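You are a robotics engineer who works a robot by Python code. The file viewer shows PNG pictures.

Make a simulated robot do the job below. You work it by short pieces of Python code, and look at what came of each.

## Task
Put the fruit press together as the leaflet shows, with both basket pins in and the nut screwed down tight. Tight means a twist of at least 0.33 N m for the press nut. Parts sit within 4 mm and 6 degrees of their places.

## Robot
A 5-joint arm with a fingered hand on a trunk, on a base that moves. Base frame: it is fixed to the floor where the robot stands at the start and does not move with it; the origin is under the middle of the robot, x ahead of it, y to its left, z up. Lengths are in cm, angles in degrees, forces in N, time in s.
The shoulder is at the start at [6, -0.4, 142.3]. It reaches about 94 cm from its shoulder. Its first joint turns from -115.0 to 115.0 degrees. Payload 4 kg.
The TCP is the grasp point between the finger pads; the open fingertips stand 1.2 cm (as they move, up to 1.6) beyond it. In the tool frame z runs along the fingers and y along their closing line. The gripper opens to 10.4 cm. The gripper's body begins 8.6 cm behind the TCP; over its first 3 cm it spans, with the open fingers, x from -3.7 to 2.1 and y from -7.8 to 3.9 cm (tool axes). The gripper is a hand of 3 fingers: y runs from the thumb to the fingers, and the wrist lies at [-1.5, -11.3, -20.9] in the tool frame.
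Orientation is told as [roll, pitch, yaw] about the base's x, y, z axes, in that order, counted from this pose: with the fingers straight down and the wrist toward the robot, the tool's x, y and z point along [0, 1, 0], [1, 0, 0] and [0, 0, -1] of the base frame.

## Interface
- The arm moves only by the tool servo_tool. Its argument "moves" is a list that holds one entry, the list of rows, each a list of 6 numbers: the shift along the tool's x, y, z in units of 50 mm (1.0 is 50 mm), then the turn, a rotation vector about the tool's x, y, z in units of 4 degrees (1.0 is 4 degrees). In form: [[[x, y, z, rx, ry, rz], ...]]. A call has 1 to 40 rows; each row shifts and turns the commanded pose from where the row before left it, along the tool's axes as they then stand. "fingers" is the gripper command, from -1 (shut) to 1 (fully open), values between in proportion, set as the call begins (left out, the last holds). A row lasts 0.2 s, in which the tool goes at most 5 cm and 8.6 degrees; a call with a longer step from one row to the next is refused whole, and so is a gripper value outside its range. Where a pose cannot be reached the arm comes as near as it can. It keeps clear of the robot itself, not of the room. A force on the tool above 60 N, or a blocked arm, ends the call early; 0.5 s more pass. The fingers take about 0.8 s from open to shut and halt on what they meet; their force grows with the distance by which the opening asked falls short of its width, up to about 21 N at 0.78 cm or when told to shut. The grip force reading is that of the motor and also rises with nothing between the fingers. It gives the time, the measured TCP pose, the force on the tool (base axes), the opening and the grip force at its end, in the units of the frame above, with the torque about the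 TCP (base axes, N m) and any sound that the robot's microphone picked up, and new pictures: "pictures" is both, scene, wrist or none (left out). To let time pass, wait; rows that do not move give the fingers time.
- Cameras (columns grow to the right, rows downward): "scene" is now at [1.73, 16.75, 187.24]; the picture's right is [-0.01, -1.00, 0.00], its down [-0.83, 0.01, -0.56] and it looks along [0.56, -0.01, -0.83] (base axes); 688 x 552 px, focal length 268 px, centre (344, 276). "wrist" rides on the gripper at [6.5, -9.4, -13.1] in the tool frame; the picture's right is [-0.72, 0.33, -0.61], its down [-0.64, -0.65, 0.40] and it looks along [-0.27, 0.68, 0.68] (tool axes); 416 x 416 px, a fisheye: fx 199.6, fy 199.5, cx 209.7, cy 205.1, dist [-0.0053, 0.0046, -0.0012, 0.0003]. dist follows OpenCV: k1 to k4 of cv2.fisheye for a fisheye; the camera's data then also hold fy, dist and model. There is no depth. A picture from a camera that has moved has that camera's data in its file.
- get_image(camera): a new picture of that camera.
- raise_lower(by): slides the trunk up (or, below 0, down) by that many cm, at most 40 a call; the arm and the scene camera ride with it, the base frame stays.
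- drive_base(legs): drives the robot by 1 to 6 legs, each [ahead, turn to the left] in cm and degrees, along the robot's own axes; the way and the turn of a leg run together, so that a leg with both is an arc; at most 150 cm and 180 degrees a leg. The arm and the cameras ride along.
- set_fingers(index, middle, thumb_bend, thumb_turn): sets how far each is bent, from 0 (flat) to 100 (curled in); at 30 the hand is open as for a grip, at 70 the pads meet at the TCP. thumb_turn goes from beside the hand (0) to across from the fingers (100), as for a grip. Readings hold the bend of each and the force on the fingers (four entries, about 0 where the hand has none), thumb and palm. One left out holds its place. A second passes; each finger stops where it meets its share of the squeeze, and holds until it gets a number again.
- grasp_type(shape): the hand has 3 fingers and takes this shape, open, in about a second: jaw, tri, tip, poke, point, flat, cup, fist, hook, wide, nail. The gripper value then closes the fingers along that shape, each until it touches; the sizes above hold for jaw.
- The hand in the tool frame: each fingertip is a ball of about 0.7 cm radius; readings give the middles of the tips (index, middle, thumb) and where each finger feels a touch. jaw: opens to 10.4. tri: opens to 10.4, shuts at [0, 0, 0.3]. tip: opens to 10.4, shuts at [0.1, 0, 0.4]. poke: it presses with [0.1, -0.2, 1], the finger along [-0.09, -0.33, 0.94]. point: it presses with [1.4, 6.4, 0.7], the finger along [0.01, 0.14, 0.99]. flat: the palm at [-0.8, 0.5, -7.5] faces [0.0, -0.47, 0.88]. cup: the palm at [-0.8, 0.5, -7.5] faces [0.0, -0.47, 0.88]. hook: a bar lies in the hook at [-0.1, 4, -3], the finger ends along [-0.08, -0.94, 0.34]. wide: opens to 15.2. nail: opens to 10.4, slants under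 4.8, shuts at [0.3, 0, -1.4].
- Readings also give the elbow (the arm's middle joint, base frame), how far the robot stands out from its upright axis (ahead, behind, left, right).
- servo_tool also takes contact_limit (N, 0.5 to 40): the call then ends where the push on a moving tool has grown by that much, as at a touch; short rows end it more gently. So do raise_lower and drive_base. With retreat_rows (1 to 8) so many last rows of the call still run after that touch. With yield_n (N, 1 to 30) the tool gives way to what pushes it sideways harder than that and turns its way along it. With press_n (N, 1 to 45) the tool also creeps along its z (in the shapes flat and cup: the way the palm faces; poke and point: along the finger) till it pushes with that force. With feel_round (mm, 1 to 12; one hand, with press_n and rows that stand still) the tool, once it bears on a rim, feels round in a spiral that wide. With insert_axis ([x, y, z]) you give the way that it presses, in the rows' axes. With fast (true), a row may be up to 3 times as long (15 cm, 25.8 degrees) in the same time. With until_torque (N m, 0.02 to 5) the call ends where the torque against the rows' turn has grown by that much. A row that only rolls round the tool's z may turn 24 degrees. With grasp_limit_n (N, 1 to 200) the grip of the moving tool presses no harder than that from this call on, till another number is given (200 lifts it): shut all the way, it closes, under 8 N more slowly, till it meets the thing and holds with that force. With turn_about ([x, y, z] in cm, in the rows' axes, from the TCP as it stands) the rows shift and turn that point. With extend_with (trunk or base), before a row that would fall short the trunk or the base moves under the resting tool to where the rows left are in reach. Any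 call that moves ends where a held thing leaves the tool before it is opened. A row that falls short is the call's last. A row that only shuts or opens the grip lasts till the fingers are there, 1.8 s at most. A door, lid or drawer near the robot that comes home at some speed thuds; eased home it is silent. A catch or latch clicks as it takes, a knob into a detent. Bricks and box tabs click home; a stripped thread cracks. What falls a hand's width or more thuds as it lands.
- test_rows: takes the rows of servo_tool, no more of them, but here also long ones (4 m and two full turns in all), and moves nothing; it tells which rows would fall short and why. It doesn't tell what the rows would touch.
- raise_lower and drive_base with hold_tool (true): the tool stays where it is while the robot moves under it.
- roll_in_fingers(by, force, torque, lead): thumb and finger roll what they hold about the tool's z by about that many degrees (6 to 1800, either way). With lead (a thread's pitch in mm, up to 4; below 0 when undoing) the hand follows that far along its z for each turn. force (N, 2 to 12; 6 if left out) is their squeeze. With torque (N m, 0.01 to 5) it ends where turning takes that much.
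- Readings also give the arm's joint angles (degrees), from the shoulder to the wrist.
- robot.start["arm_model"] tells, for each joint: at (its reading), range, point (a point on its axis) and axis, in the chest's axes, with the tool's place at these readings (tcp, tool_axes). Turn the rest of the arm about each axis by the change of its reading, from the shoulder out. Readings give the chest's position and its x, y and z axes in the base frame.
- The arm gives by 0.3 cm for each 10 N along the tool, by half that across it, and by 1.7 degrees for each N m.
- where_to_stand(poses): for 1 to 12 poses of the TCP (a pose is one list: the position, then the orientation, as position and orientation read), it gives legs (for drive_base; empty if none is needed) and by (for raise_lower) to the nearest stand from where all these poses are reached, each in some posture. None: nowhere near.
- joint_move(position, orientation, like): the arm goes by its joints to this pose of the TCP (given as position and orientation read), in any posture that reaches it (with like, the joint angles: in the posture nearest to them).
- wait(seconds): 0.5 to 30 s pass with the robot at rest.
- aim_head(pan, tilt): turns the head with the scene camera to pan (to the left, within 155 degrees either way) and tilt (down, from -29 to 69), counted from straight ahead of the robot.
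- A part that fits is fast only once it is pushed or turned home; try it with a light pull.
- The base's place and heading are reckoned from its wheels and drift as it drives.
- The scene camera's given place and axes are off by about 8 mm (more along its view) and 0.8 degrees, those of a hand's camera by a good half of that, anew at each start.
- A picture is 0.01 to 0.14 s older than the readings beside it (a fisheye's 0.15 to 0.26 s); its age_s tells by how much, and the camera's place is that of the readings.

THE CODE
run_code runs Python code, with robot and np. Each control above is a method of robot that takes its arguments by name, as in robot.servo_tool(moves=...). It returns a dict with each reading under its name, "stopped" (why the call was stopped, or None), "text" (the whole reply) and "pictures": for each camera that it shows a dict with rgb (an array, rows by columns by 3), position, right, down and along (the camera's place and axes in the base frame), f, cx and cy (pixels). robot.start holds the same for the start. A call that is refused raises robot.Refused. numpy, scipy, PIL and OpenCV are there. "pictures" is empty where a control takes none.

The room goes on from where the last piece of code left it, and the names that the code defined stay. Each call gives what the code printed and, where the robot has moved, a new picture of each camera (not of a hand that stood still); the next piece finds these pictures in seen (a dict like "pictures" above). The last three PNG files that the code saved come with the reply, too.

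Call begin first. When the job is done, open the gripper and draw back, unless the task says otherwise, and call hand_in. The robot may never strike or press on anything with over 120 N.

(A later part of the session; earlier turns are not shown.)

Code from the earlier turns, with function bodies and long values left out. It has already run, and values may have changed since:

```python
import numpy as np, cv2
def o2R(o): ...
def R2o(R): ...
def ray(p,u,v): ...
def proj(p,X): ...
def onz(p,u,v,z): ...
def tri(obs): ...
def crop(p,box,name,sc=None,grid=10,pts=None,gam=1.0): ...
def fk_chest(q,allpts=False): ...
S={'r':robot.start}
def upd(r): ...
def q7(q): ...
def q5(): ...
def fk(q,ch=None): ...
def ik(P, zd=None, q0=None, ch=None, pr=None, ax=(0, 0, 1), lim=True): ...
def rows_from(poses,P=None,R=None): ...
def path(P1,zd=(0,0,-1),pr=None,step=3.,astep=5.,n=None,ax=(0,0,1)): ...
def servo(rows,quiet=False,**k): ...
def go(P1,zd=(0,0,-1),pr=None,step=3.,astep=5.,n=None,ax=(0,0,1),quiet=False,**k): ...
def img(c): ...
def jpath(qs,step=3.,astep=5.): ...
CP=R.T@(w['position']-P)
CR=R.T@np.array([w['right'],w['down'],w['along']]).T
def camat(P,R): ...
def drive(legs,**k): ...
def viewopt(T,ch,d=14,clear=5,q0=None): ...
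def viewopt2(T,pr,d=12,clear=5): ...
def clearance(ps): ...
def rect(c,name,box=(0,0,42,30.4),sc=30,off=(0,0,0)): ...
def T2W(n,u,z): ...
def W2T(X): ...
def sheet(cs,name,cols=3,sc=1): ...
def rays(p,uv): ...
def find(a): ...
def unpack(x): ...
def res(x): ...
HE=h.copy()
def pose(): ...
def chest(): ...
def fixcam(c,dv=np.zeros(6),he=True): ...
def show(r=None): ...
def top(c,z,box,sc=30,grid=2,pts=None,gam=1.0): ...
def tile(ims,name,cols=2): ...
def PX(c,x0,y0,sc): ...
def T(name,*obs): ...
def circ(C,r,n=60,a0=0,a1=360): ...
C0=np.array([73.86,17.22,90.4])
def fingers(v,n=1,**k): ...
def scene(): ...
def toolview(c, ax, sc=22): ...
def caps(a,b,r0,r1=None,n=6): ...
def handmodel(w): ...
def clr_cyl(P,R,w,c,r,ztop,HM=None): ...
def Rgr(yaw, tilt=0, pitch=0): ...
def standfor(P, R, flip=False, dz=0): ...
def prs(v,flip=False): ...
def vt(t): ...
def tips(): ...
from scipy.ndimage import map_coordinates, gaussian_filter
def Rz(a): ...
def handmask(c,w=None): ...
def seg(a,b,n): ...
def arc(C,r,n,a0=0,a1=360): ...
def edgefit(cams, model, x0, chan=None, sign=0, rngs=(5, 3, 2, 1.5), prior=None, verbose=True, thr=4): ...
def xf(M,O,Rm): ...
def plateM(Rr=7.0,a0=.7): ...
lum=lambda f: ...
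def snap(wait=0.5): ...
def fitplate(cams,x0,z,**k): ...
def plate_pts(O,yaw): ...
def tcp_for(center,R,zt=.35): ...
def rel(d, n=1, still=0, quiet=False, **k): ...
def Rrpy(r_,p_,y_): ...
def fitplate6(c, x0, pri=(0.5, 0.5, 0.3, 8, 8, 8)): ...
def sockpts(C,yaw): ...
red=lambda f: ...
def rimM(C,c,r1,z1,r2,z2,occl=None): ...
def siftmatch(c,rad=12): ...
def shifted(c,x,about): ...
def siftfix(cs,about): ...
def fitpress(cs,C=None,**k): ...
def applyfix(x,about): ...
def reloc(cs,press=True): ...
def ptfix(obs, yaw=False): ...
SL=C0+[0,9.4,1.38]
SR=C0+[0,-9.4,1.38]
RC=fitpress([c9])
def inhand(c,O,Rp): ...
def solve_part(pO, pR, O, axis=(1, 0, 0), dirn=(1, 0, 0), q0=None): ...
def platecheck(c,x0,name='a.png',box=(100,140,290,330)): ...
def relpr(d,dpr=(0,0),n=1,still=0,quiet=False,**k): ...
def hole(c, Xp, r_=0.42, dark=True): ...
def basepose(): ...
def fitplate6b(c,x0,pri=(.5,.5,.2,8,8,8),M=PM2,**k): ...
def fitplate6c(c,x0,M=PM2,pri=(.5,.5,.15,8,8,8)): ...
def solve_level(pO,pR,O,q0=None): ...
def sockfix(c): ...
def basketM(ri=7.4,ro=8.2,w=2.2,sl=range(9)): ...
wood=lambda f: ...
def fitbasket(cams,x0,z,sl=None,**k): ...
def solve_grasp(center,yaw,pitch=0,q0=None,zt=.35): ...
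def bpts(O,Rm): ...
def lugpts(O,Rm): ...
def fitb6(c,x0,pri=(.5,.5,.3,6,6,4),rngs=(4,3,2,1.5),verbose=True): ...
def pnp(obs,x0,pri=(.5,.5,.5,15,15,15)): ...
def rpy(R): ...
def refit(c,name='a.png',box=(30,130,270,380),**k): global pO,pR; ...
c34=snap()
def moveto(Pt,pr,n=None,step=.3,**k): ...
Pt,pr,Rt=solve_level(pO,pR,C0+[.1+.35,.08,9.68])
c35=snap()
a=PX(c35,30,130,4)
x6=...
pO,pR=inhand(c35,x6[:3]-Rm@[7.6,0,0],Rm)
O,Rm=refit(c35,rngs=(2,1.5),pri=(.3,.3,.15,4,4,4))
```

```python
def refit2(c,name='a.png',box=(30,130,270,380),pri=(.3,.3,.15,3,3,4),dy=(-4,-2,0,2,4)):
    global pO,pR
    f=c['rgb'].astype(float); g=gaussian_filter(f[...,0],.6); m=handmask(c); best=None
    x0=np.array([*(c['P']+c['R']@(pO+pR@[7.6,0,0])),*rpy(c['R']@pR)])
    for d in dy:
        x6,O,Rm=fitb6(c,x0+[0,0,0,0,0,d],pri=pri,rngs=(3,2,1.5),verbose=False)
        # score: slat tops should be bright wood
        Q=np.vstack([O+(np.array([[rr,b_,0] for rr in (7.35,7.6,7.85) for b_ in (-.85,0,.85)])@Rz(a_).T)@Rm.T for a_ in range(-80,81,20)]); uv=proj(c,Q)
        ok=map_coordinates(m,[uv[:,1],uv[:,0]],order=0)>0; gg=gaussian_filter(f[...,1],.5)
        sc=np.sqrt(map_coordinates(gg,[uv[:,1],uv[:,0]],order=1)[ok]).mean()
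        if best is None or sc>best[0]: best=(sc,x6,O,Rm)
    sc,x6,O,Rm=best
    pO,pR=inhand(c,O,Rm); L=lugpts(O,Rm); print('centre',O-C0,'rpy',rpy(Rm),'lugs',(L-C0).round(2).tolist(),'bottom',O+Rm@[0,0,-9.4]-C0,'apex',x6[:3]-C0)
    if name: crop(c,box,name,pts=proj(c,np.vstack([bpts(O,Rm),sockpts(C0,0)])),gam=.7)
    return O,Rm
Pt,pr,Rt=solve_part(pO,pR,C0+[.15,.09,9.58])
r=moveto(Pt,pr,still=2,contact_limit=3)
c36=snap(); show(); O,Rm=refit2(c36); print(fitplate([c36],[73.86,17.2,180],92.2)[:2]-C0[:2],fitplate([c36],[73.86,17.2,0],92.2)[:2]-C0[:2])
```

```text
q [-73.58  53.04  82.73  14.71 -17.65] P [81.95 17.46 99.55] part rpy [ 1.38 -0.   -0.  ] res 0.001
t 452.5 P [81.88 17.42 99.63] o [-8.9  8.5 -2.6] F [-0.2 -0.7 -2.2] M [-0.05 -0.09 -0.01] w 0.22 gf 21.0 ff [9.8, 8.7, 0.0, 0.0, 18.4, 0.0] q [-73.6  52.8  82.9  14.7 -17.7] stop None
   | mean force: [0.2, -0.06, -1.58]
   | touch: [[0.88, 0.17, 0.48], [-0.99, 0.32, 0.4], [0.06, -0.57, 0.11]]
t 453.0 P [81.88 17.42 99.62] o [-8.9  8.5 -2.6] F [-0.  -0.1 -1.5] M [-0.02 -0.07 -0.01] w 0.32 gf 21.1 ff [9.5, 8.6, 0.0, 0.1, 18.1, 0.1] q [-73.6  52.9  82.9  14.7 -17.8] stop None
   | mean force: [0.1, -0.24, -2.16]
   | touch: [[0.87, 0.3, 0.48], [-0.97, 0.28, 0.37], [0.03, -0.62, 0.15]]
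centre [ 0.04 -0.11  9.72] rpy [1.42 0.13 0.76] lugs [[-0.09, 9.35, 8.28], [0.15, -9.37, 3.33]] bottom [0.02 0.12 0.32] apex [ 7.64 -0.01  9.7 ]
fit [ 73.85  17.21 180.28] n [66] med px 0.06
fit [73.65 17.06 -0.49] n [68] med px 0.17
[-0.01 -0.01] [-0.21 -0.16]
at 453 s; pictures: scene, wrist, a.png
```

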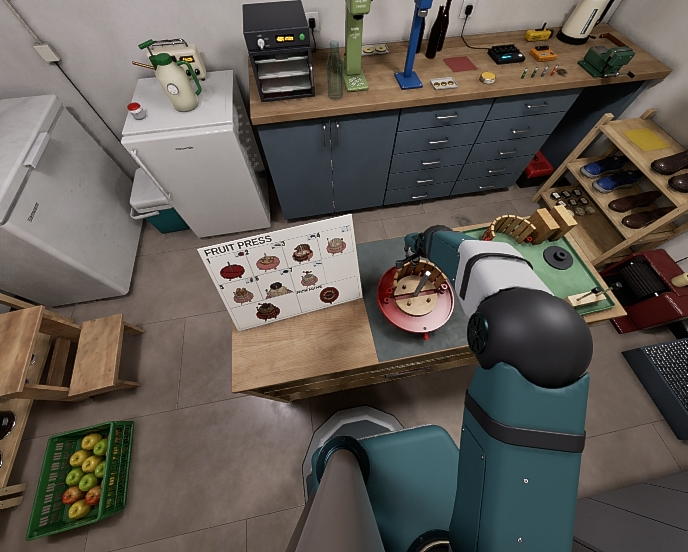

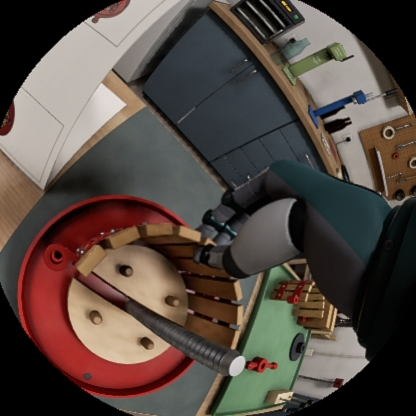

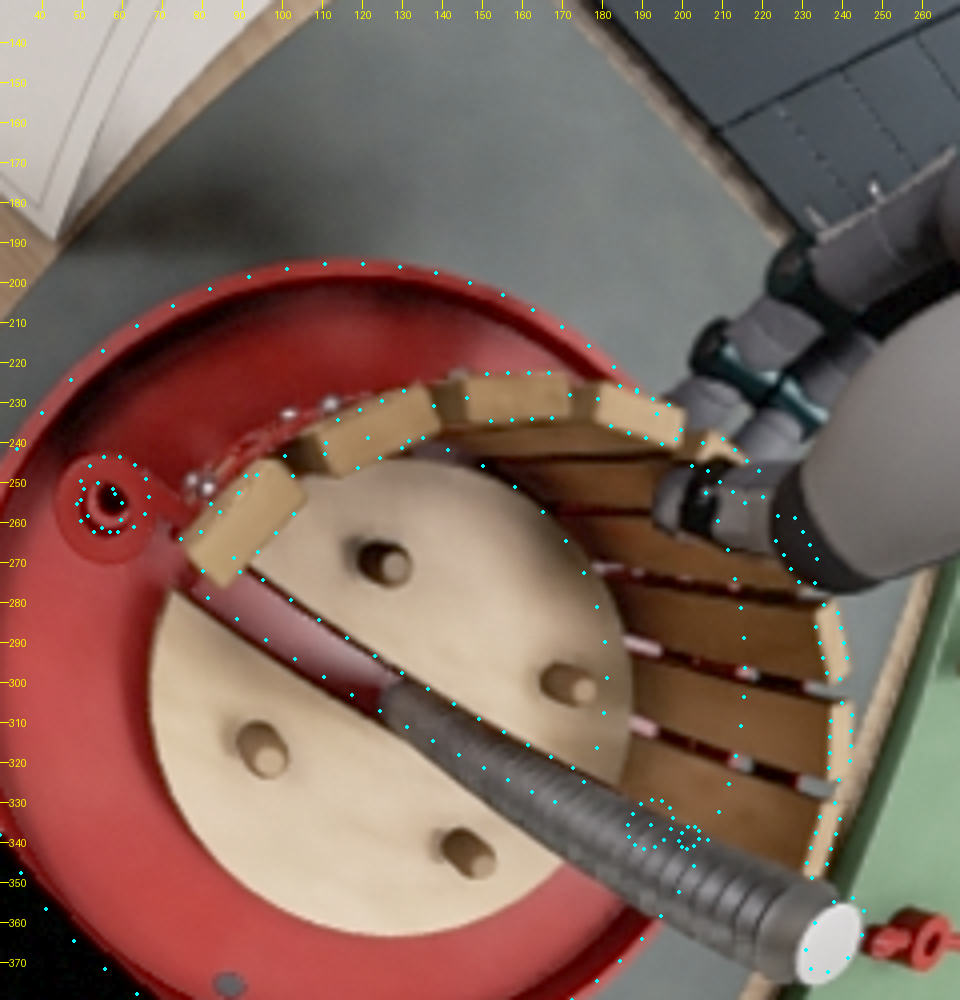

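```python
r=relpr([0.03,.06,-.3],(0,.5),n=3,still=3)
print(r.get('mean force'))
r=fingers(-.95,n=1,grasp_limit_n=200); r=fingers(-.5,n=3); show()
r=rel([0,0,3],n=5,contact_limit=3,quiet=True); r=rel([0,0,10],n=5,quiet=True)
r=go([81,8,112],pr=(150,0),quiet=True); c37=snap()
xB=fitbasket([c37],[73.86,17.22,0],99.9); xp=fitplate([c37],[73.86,17.2,180],92.2); xq=fitplate([c37],[73.7,17.1,0],92.2)
print(xB[:2]-C0[:2],xp[:2]-C0[:2],xq[:2]-C0[:2], fitpress([c37])-RC)
crop(c37,(0,180,200,380),'a.png',pts=proj(c37,np.vstack([bpts([xB[0],xB[1],99.9],Rz(xB[2])),sockpts(C0,0)])),gam=.7)
```

```text
t 455.1 P [81.96 17.53 99.37] o [-8.7  8.6 -2.8] F [-0.4  0.3  1.1] M [-0.05 -0.02  0.02] w 0.32 gf 20.7 ff [9.0, 8.8, 0.1, 0.0, 18.0, 0.0] q [-73.7  53.3  82.7  14.4 -17.4] stop None
   | mean force: [0.29, -0.03, -1.34]
   | touch: [[0.78, 0.33, 0.44], [-1.02, 0.36, 0.4], [0.03, -0.74, 0.21]]
[0.29, -0.03, -1.34]
t 456.8 P [81.96 17.53 99.39] o [-8.7  8.5 -2.9] F [-0.3  0.9  0. ] M [-0.01  0.   -0.02] w 2.74 gf 0.1 ff [0.0, 0.1, 0.1, 0.0, 0.0, 0.1] q [-73.7  53.3  82.7  14.4 -17.4] stop None
   | mean force: [0.47, 0.12, 0.33]
fit [74.12 17.32 -0.84] n [90] med px 0.14
fit [ 74.04  17.21 179.96] n [80] med px 0.07
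fit [73.88 17.14 -0.7 ] n [79] med px 0.16
fit [73.93 17.25] n [81] med px 0.18
[0.26 0.1 ] [ 0.18 -0.01] [ 0.02 -0.08] [ 0.15 -0.1 ]
at 462 s; pictures: scene, wrist, a.png
```

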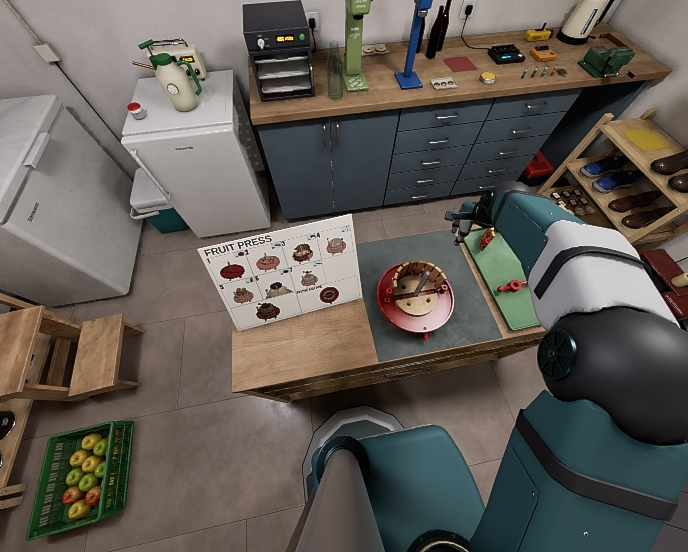

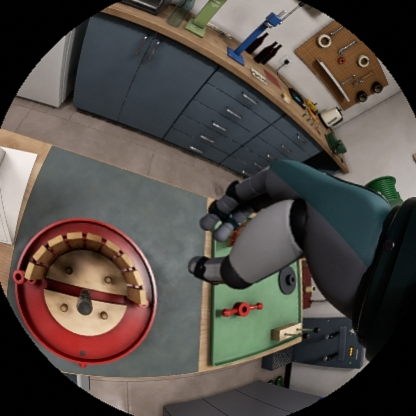

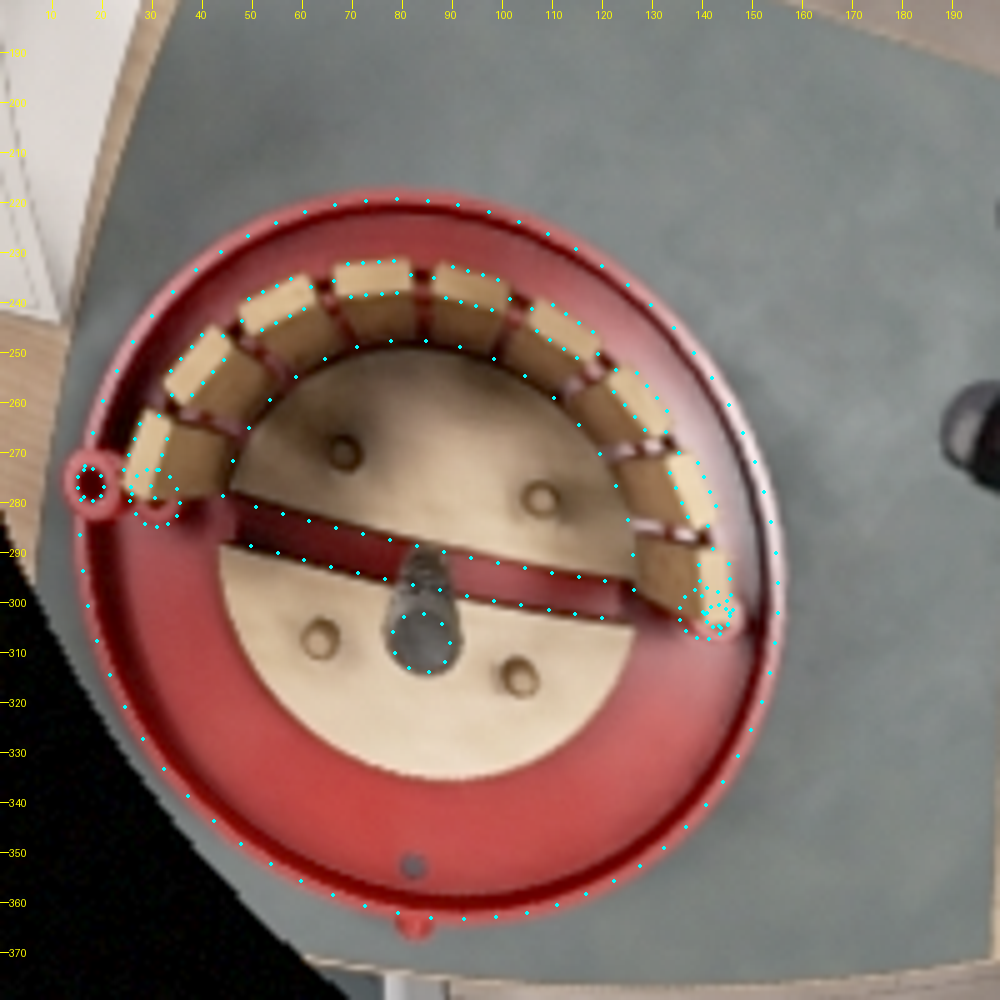

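```python
CPc=CP+CR@HE[:3]
def cam_to(Cpos,pr):
    q=q5(); P=np.array(Cpos,float)+[9,-6,-13]
    for i in range(6):
        q,e=ik(P,pr=pr,q0=q); R=fk(q)[1]; P=np.array(Cpos)-R@CPc
    return P,R
def ring(c,Xp,r_=.42,sign=0,chan=None,rngs=(3,2,1.5),pr_=.05):
    x=edgefit([c],lambda x,c:arc([x[0],x[1],Xp[2]],x[2],32),[Xp[0],Xp[1],r_],chan=chan,sign=sign,rngs=rngs,prior=(5,5,pr_),verbose=False,thr=2)
    return x
def zoom(c,Xp,z,half=1.6,sc=110,pts=None,gam=.7): return top(c,z,(Xp[0]-half,Xp[0]+half,Xp[1]-half,Xp[1]+half),sc=sc,grid=.5,pts=pts,gam=gam)
P_,R_=cam_to([SL[0],SL[1],116],(143,0)); print(P_,clr_cyl(P_,R_,3,C0,.7,106.55))
r=go([P_[0],P_[1],112],pr=(143,0),quiet=True); r=go(P_,pr=(143,0),step=1.5,quiet=True); c38=snap()
r=go([P_[0],P_[1],112],pr=(143,0),quiet=True)
P_,R_=cam_to([SR[0],SR[1],114],(143,0)); print(P_,clr_cyl(P_,R_,3,C0,.7,106.55))
r=go([P_[0],P_[1],112],pr=(143,0),quiet=True); r=go(P_,pr=(143,0),step=1.5,quiet=True); c39=snap()
print(c38['position'],c39['position'])
tile([zoom(c38,SL,98.25),zoom(c38,SL,91.8),zoom(c39,SR,93.75),zoom(c39,SR,91.8)],'a.png',4)
for c_ in (c38,c39): print(fitbasket([c_],[73.9,17.22,-.5],99.9)[:2]-C0[:2],fitplate([c_],[73.86,17.2,180],92.2)[:2]-C0[:2])
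```

```text
[ 80.69  17.52 103.04] (np.float64(2.3), [0.0, -3.0, -5.0])
[ 77.79  -2.86 101.04] (np.float64(9.36), [7.0, -10.0, -14.2])
[ 74.07  26.87 116.16] [ 73.73   8.12 114.07]
fit [74.16 17.42 -0.87] n [66] med px 0.24
fit [ 74.05  17.29 179.9 ] n [72] med px 0.09
[0.3 0.2] [0.19 0.07]
fit [73.92 17.46 -0.82] n [35] med px 0.12
fit [ 73.79  17.35 180.19] n [19] med px 0.06
[0.06 0.24] [-0.07  0.13]
at 471 s; pictures: scene, wrist, a.png
```

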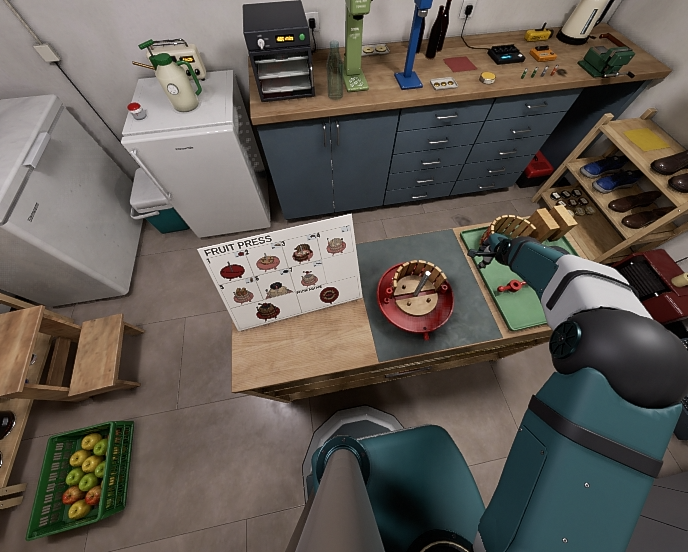

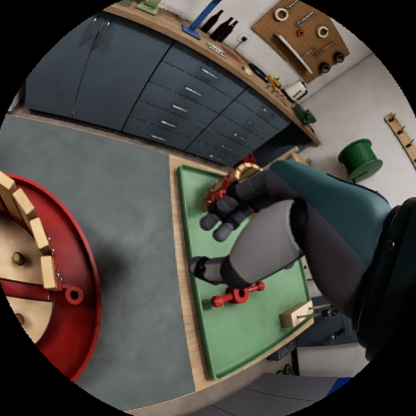

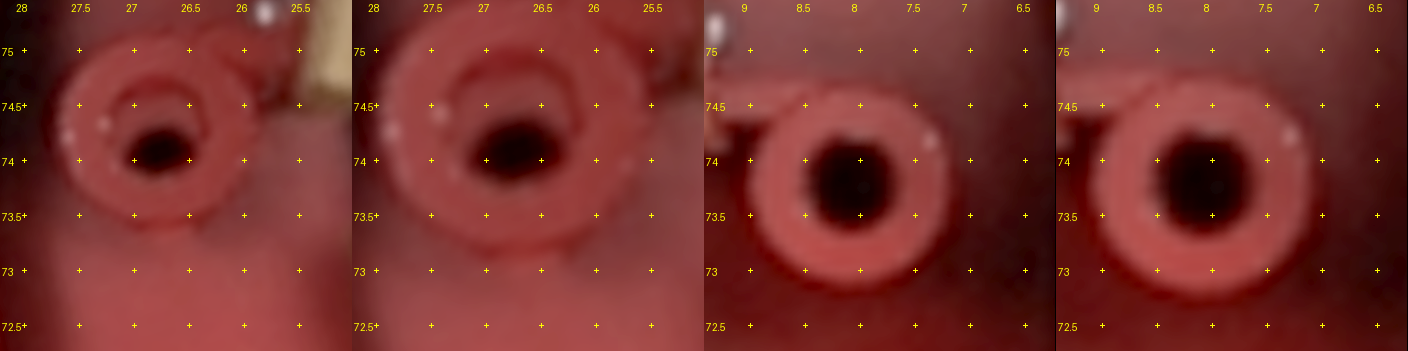

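```python
r=go([78,0,112],pr=(143,0),quiet=True)
upd(robot.grasp_type(shape='tip')); r=fingers(-.2); print(r['fingertips'])
PR12=prs(vt(12)); ti=np.array(r['fingertips'][0])
q,e=ik([73.5,27,98],pr=PR12); Rg=fk(q)[1]
tgt=np.array([74.2+.92+.7+.7,26.85,97.5]); Pg=tgt-Rg@ti; print(Pg,R2o(Rg))
r=go(Pg+[0,0,14],pr=PR12,quiet=True); r=go(Pg+[0,0,3],pr=PR12,step=1.5,quiet=True); r=go(Pg,pr=PR12,step=.5,contact_limit=2)
c40=snap(); print(tips())
def lugcheck(c,name='a.png'):
    LLh=np.array([74.2,26.7,98.25])
    crop(c,(100,170,260,330),name,pts=proj(c,np.vstack([circ(SL,.4,12),circ(SL,.9,16),circ([*SL[:2],98.25],.43,12),circ([*SL[:2],98.25],.92,20),tips()])),gam=.7)
lugcheck(c40)
```

```text
[[0.01, 2.72, 0.4], [-0.92, -0.46, -4.62], [-0.02, -2.92, 0.25]]
[73.81 26.65 97.89] [-12.01   0.01   5.78]
t 481.5 P [73.9  26.71 97.88] o [-11.9   0.1   5.4] F [-0.2  0.5  0.6] M [-0.03  0.01 -0.02] w 4.08 gf 0.0 ff [0.1, 0.1, 0.1, 0.0, 0.1, 0.0] q [-80.6  42.7 113.7 -14.9 -19.3] stop None
[[ 76.73  26.87  97.44]
 [ 73.46  26.72 102.57]
 [ 71.02  26.37  97.62]]
at 482 s; pictures: scene, wrist, a.png
```

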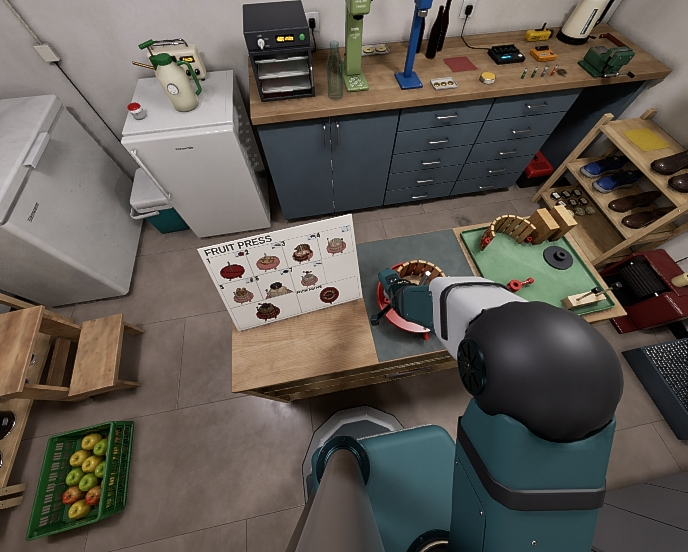

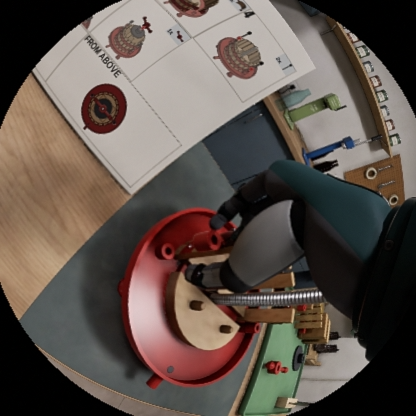

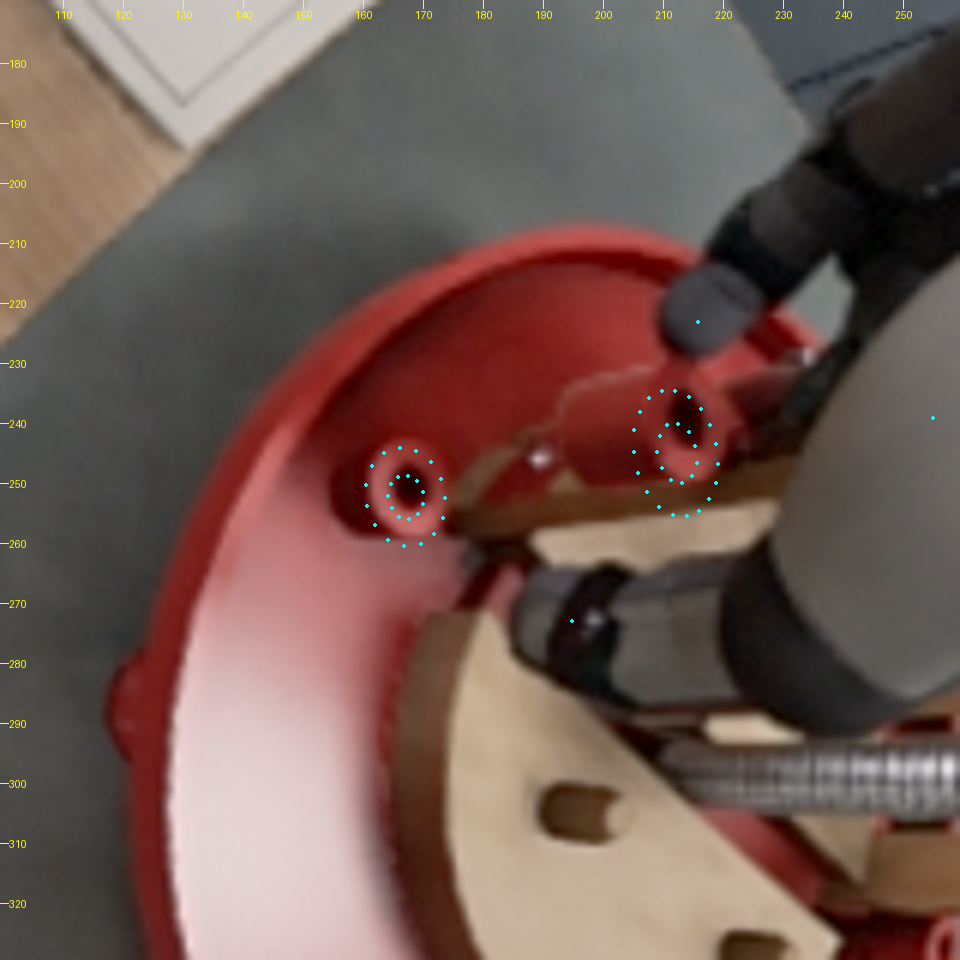

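```python
def lugoff(c):
    a_=hole(c,np.array([74.15,26.72,98.25]),.43); b_=hole(c,SL); return a_[:2]-b_[:2]
o0=lugoff(c40); print(o0)
r=rel([-.8,-.05,0],n=4,still=1,contact_limit=3); c41=snap(); print(lugoff(c41),tips()[0]); lugcheck(c41)
```

```text
[0.35 0.09]
t 483.4 P [73.12 26.83 97.91] o [-12.    0.1   5.4] F [ 0.7 -1.1  0.4] M [ 0.03 -0.02  0.03] w 4.08 gf 0.1 ff [0.0, 0.1, 0.0, 0.0, 0.0, 0.0] q [-80.4  42.2 115.2 -15.9 -19.5] stop None
[0.35 0.1 ] [75.92 26.98 97.48]
at 484 s; pictures: scene, wrist, a.png
```

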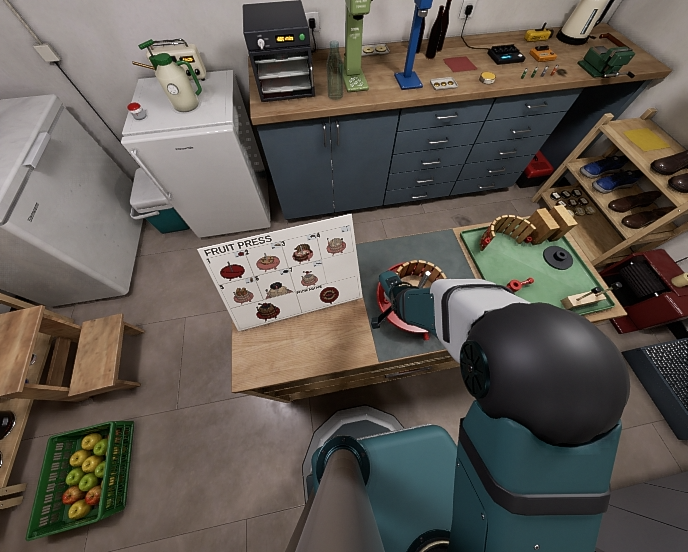

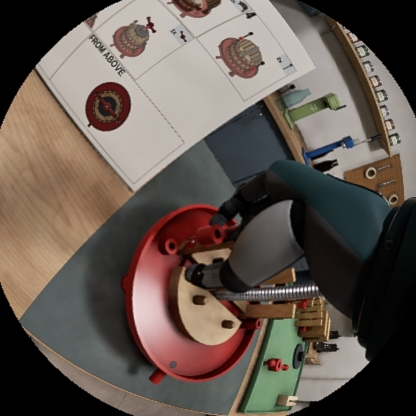

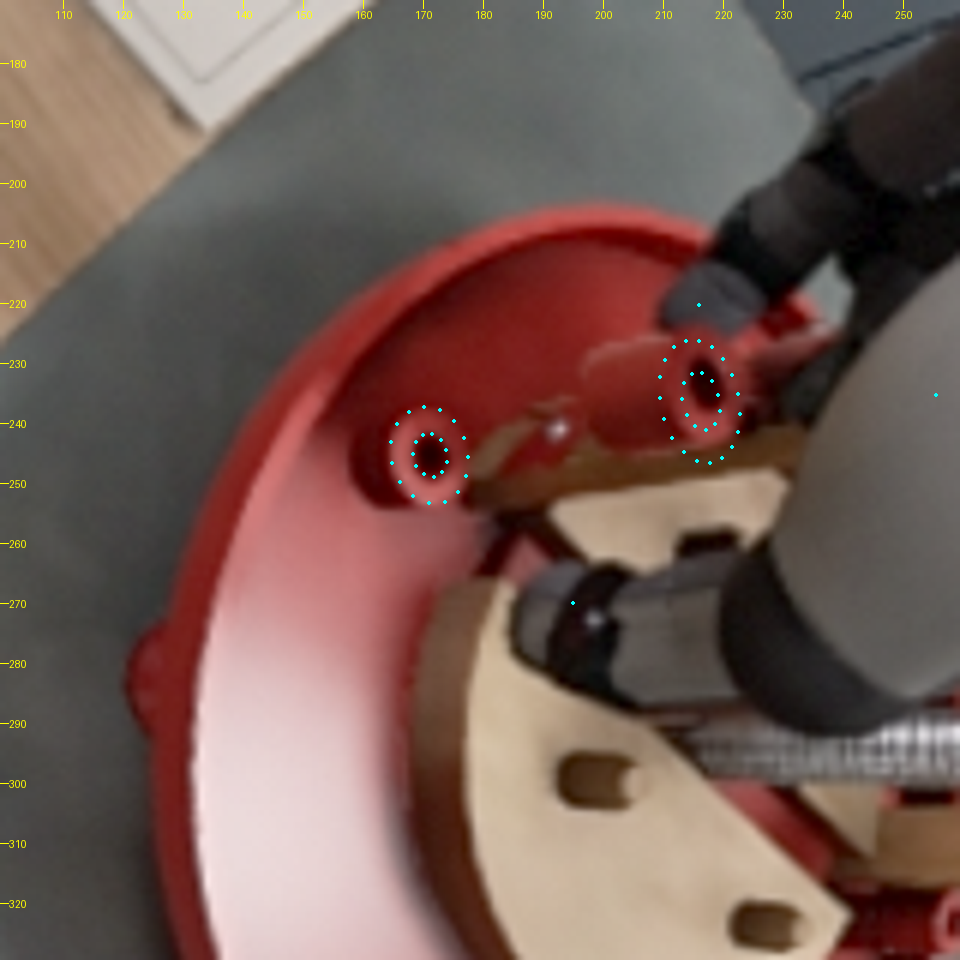

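```python
for i in range(6):
    o=lugoff(c41)
    if o[0]<.07: break
    r=rel([-min(.2,o[0]),0,0],n=2,still=1,contact_limit=3,quiet=True); c41=snap(); print(lugoff(c41),tips()[0],S['r']['finger forces'])
lugcheck(c41)
```

```text
[ 0.36 -0.11] [75.67 26.86 97.45] [0.4, 0.1, 0.0, 0.0, 0.0, 0.1]
[0.2  0.13] [75.52 26.74 97.36] [0.3, 0.0, 0.1, 0.0, 0.0, 0.0]
[0.23 0.08] [75.15 26.96 97.36] [0.2, 0.0, 0.0, 0.0, 0.1, 0.0]
[ 0.38 -0.02] [75.02 26.91 97.39] [0.3, 0.0, 0.0, 0.0, 0.1, 0.0]
[ 0.24 -0.04] [74.75 26.88 97.55] [0.2, 0.0, 0.0, 0.0, 0.0, 0.0]
[ 0.24 -0.08] [74.72 26.97 97.43] [0.3, 0.0, 0.0, 0.1, 0.1, 0.0]
at 492 s; pictures: scene, wrist, a.png
```

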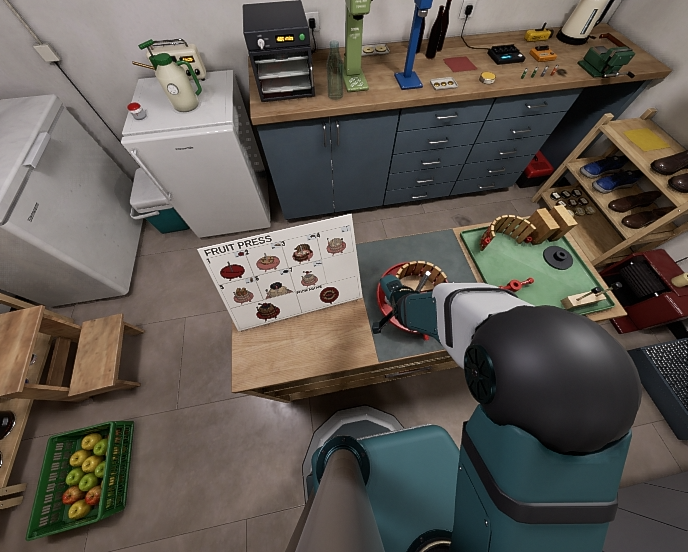

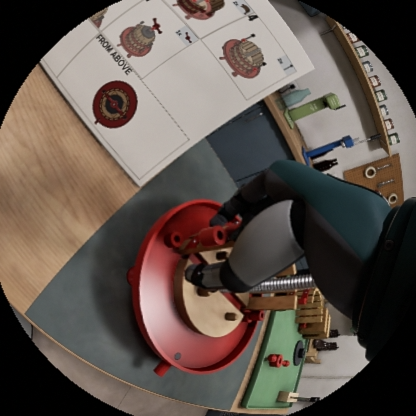

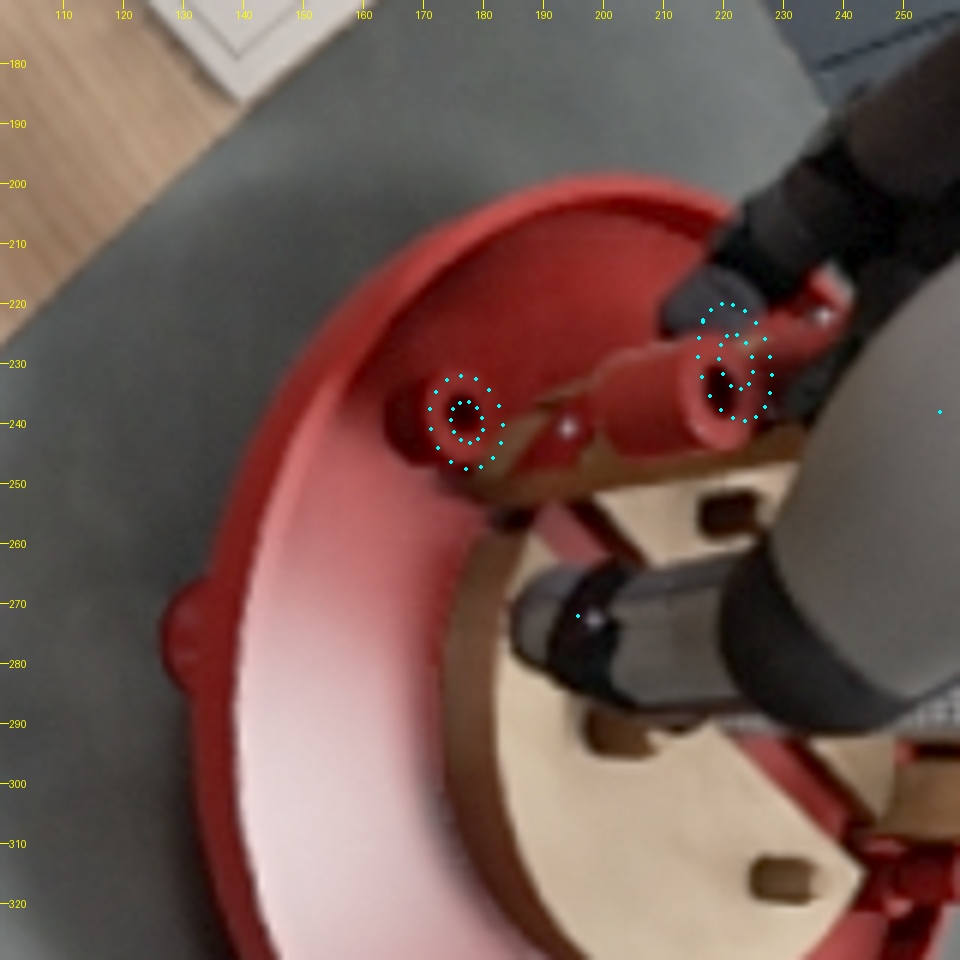

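```python
from scipy import ndimage as ndi
def blob(c,Xp,z=None,half=1.5,r_=.36):
    # darkest disc near Xp on the level plane z
    z=Xp[2] if z is None else z; sc=40
    im=np.array(top(c,z,(Xp[0]-half,Xp[0]+half,Xp[1]-half,Xp[1]+half),sc=sc,grid=0)).astype(float)[...,0]
    yy,xx=np.mgrid[-40:41,-40:41]; rr=np.hypot(xx,yy)/sc
    k=(rr<r_)*1./(rr<r_).sum()-((rr>r_+.12)&(rr<r_+.4))*1./((rr>r_+.12)&(rr<r_+.4)).sum()
    s_=cv2.filter2D(np.sqrt(im),-1,k,borderType=cv2.BORDER_REPLICATE); i,j=np.unravel_index(s_.argmin(),s_.shape)
    return np.array([Xp[0]+half-(i+.5)/sc,Xp[1]+half-(j+.5)/sc])
HL=np.array([SL[0],SL[1],98.25])
print(blob(c41,HL)-blob(c41,SL),blob(c40,HL)-blob(c40,SL))
r=rel([.8,0,0],n=2,quiet=True); r=rel([0,0.5,13],n=7,quiet=True)
r=go([79,10,112],pr=(150,0),quiet=True); c42=snap()
xB=fitbasket([c42],[73.6,17.1,3],99.9,rngs=(5,3,2,1.5)); xp=fitplate([c42],[73.86,17.2,180],92.2); xq=fitplate([c42],[73.7,17.1,0],92.2)
print(xB[:2]-C0[:2],xp[:2]-C0[:2],xq[:2]-C0[:2], fitpress([c42])-RC, (lugpts([xB[0],xB[1],99.9],Rz(xB[2]))-[SL,SR])[:,:2])
crop(c42,(0,160,200,360),'a.png',pts=proj(c42,np.vstack([bpts([xB[0],xB[1],99.9],Rz(xB[2])),sockpts(C0,0)])),gam=.7)
```

```text
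[-0.72 -0.18] [0.35 0.1 ]
fit [73.79 17.05  3.64] n [90] med px 0.13
fit [ 74.04  17.21 179.82] n [75] med px 0.09
fit [73.86 17.08 -0.38] n [63] med px 0.29
fit [73.93 17.24] n [88] med px 0.2
[-0.07 -0.17] [ 0.18 -0.01] [-0.   -0.14] [ 0.15 -0.1 ] [[-0.67 -0.16]
 [ 0.53 -0.17]]
at 498 s; pictures: scene, wrist, a.png
```

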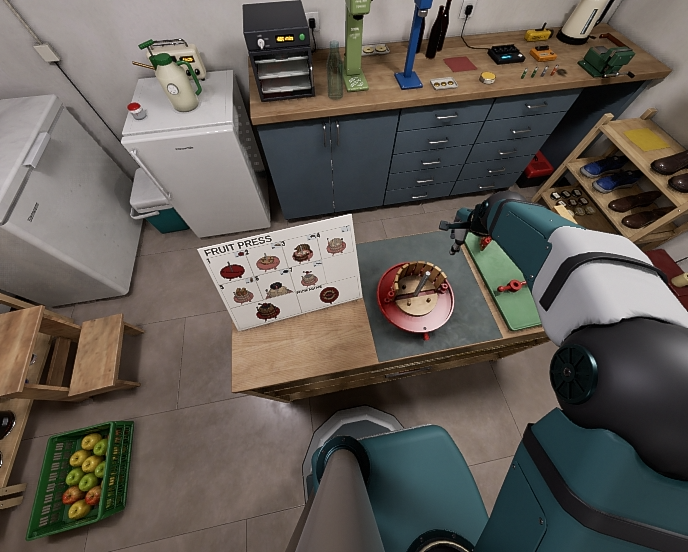

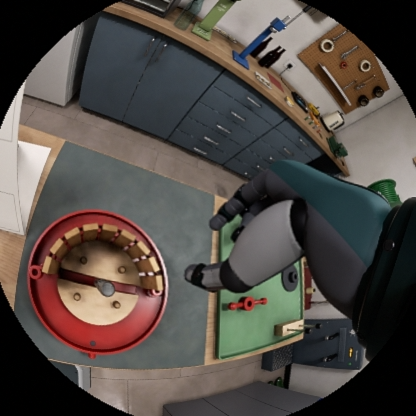

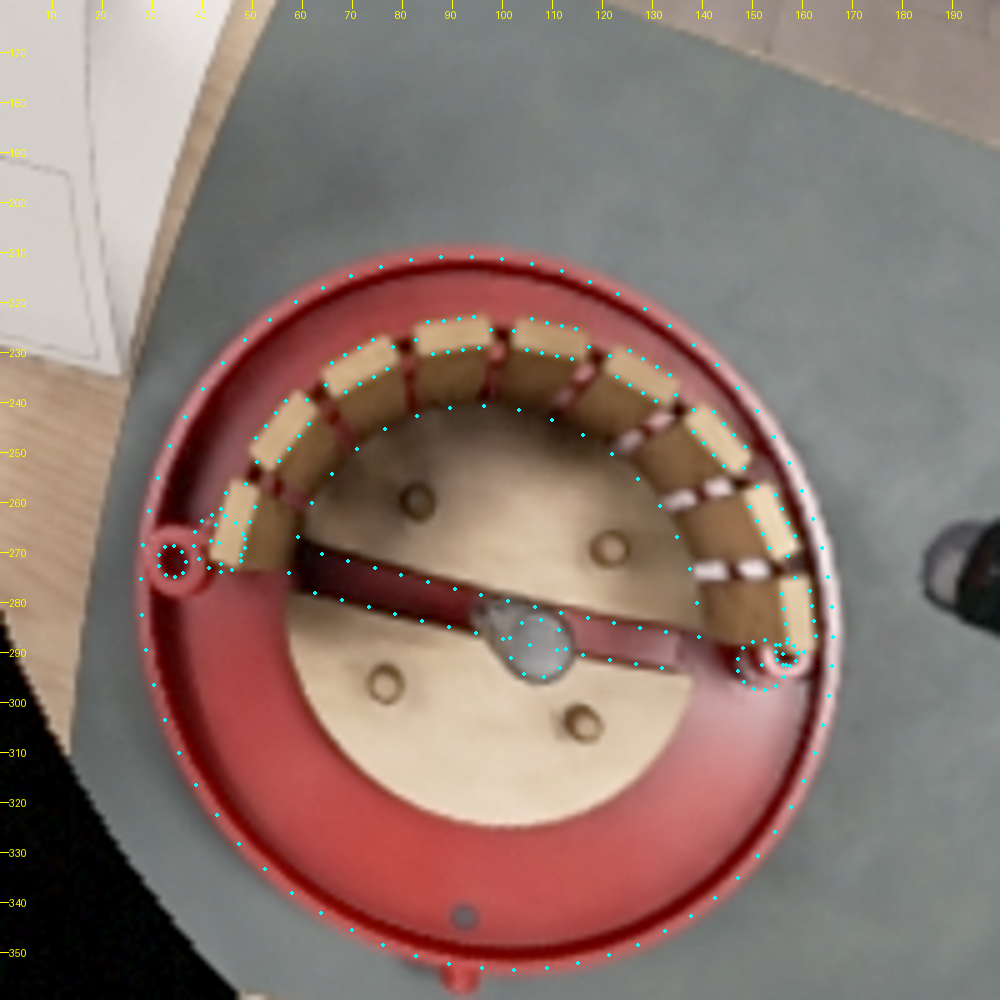

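```python
Pg2=Pg+[0,-.15,0]
r=go(Pg2+[0,0,14],pr=PR12,quiet=True); r=go(Pg2+[0,0,3],pr=PR12,step=1.5,quiet=True); r=go(Pg2,pr=PR12,step=.5,contact_limit=2)
c43=snap(); print(tips(),blob(c43,HL)-blob(c43,SL),blob(c43,HL))
r=rel([.85,0,0],n=4,still=1,contact_limit=3); c43=snap(); print(tips()[2],blob(c43,HL)-blob(c43,SL)); lugcheck(c43)
```

```text
t 503.9 P [73.69 26.53 97.87] o [-11.9  -0.1   5.1] F [ 0.8  0.5 -0.5] M [0.01 0.04 0.  ] w 3.9 gf 0.0 ff [0.0, 0.1, 0.1, 0.0, 0.0, 0.0] q [-80.3  42.5 114.1 -15.3 -19.1] stop None
[[ 76.43  26.7   97.49]
 [ 73.21  26.58 102.57]
 [ 70.78  26.24  97.61]] [-0.73 -0.17] [73.35 26.53]
t 505.7 P [74.52 26.37 98.02] o [-11.9   0.1   5.3] F [-0.6 -0.2  0.4] M [ 0.    0.   -0.02] w 3.91 gf 0.1 ff [0.0, 0.0, 0.0, 0.0, 0.4, 0.0] q [-80.4  43.2 112.  -13.8 -19.4] stop None
   | touch: [-, -, [0.27, -2.18, 0.24]]
[71.62 26.03 97.78] [-0.65 -0.12]
at 506 s; pictures: scene, wrist, a.png
```

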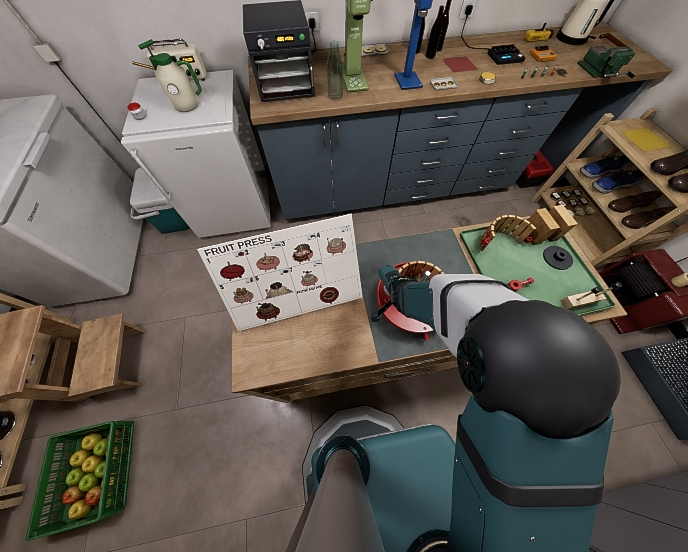

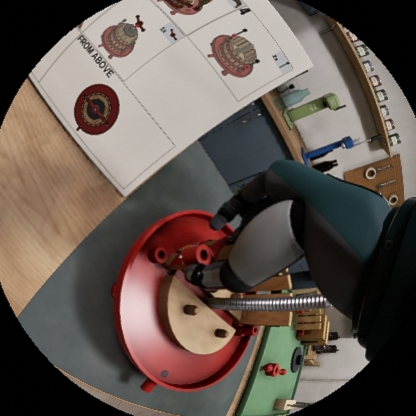

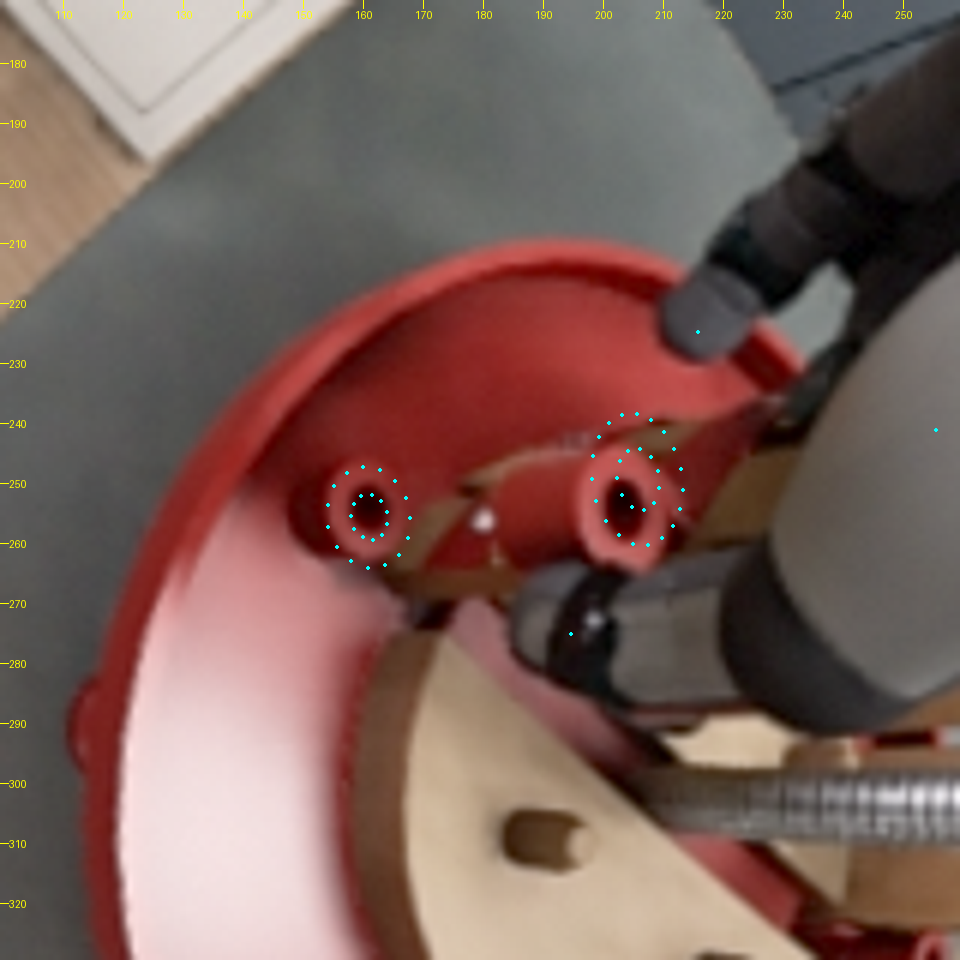

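```python
r=rel([.4,0.08,0],n=3,still=1,contact_limit=3,quiet=True); c43=snap(); o=blob(c43,HL)-blob(c43,SL); print(o)
assert -.4<o[0]<0
r=rel([.04-o[0],0.04,0],n=3,still=1,contact_limit=3,quiet=True); c43=snap(); o=blob(c43,HL)-blob(c43,SL); print(o); lugcheck(c43)
```

```text
[-0.22  0.07]
[0.   0.12]
at 510 s; pictures: scene, wrist, a.png
```

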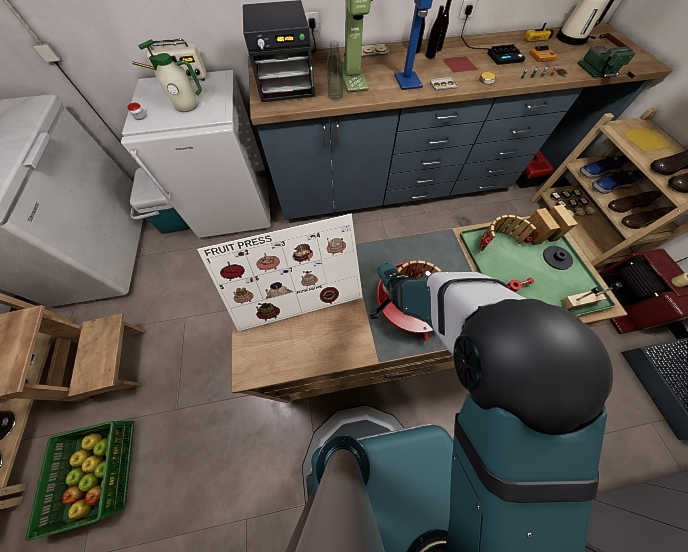

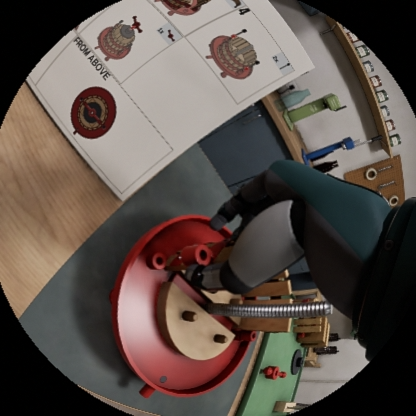

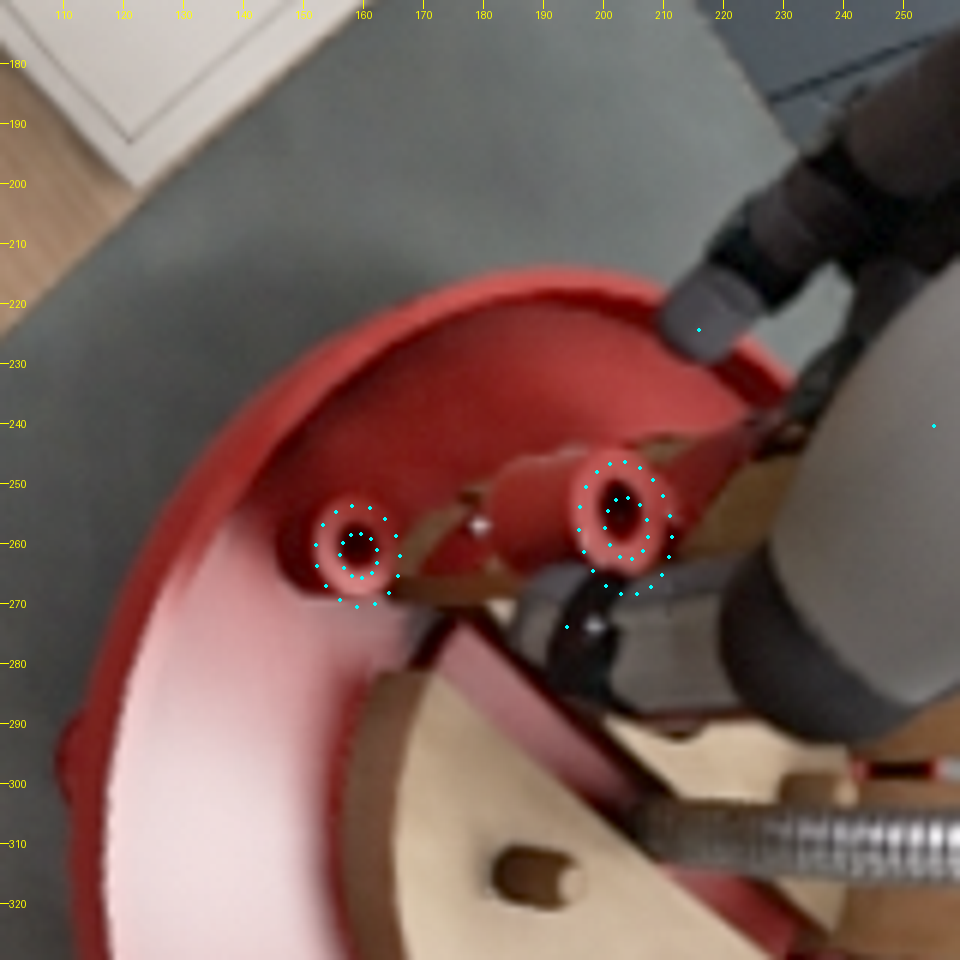

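```python
r=rel([-.8,0,0],n=2,quiet=True); r=rel([0,0.5,14],n=7,quiet=True)
def lookthrough(zl=116,zr=114,name='a.png'):
    out=[]
    for S_,z in ((SL,zl),(SR,zr)):
        P_,R_=cam_to([S_[0]+.1,S_[1],z],(143,0))
        r=go([P_[0],P_[1],112],pr=(143,0),quiet=True); r=go(P_,pr=(143,0),step=1.5,quiet=True); out.append(snap())
        r=go([P_[0],P_[1],112],pr=(143,0),quiet=True)
    a_,b_=out; print(a_['position'],b_['position'])
    tile([zoom(a_,SL,98.25),zoom(a_,SL,91.8),zoom(b_,SR,93.75),zoom(b_,SR,91.8)],name,4)
    return out
c38,c39=lookthrough()
for c_ in (c38,c39): print(fitbasket([c_],[73.9,17.22,0],99.9)[:2]-C0[:2],fitplate([c_],[73.86,17.2,180],92.2)[:2]-C0[:2],fitplate([c_],[73.86,17.2,0],92.2)[:2]-C0[:2])
```

```text
[ 73.9   26.79 115.92] [ 73.9    8.   114.08]
fit [73.92 17.47  0.54] n [63] med px 0.17
fit [ 73.97  17.3  180.03] n [72] med px 0.08
fit [73.82 17.24 -0.49] n [64] med px 0.16
[0.06 0.25] [0.11 0.08] [-0.04  0.02]
fit [73.85 17.46  0.56] n [33] med px 0.12
fit [ 73.91  17.32 179.87] n [17] med px 0.09
fit [73.65 17.09  0.99] n [23] med px 0.32
[-0.01  0.24] [0.05 0.1 ] [-0.21 -0.13]
at 523 s; pictures: scene, wrist, a.png
```

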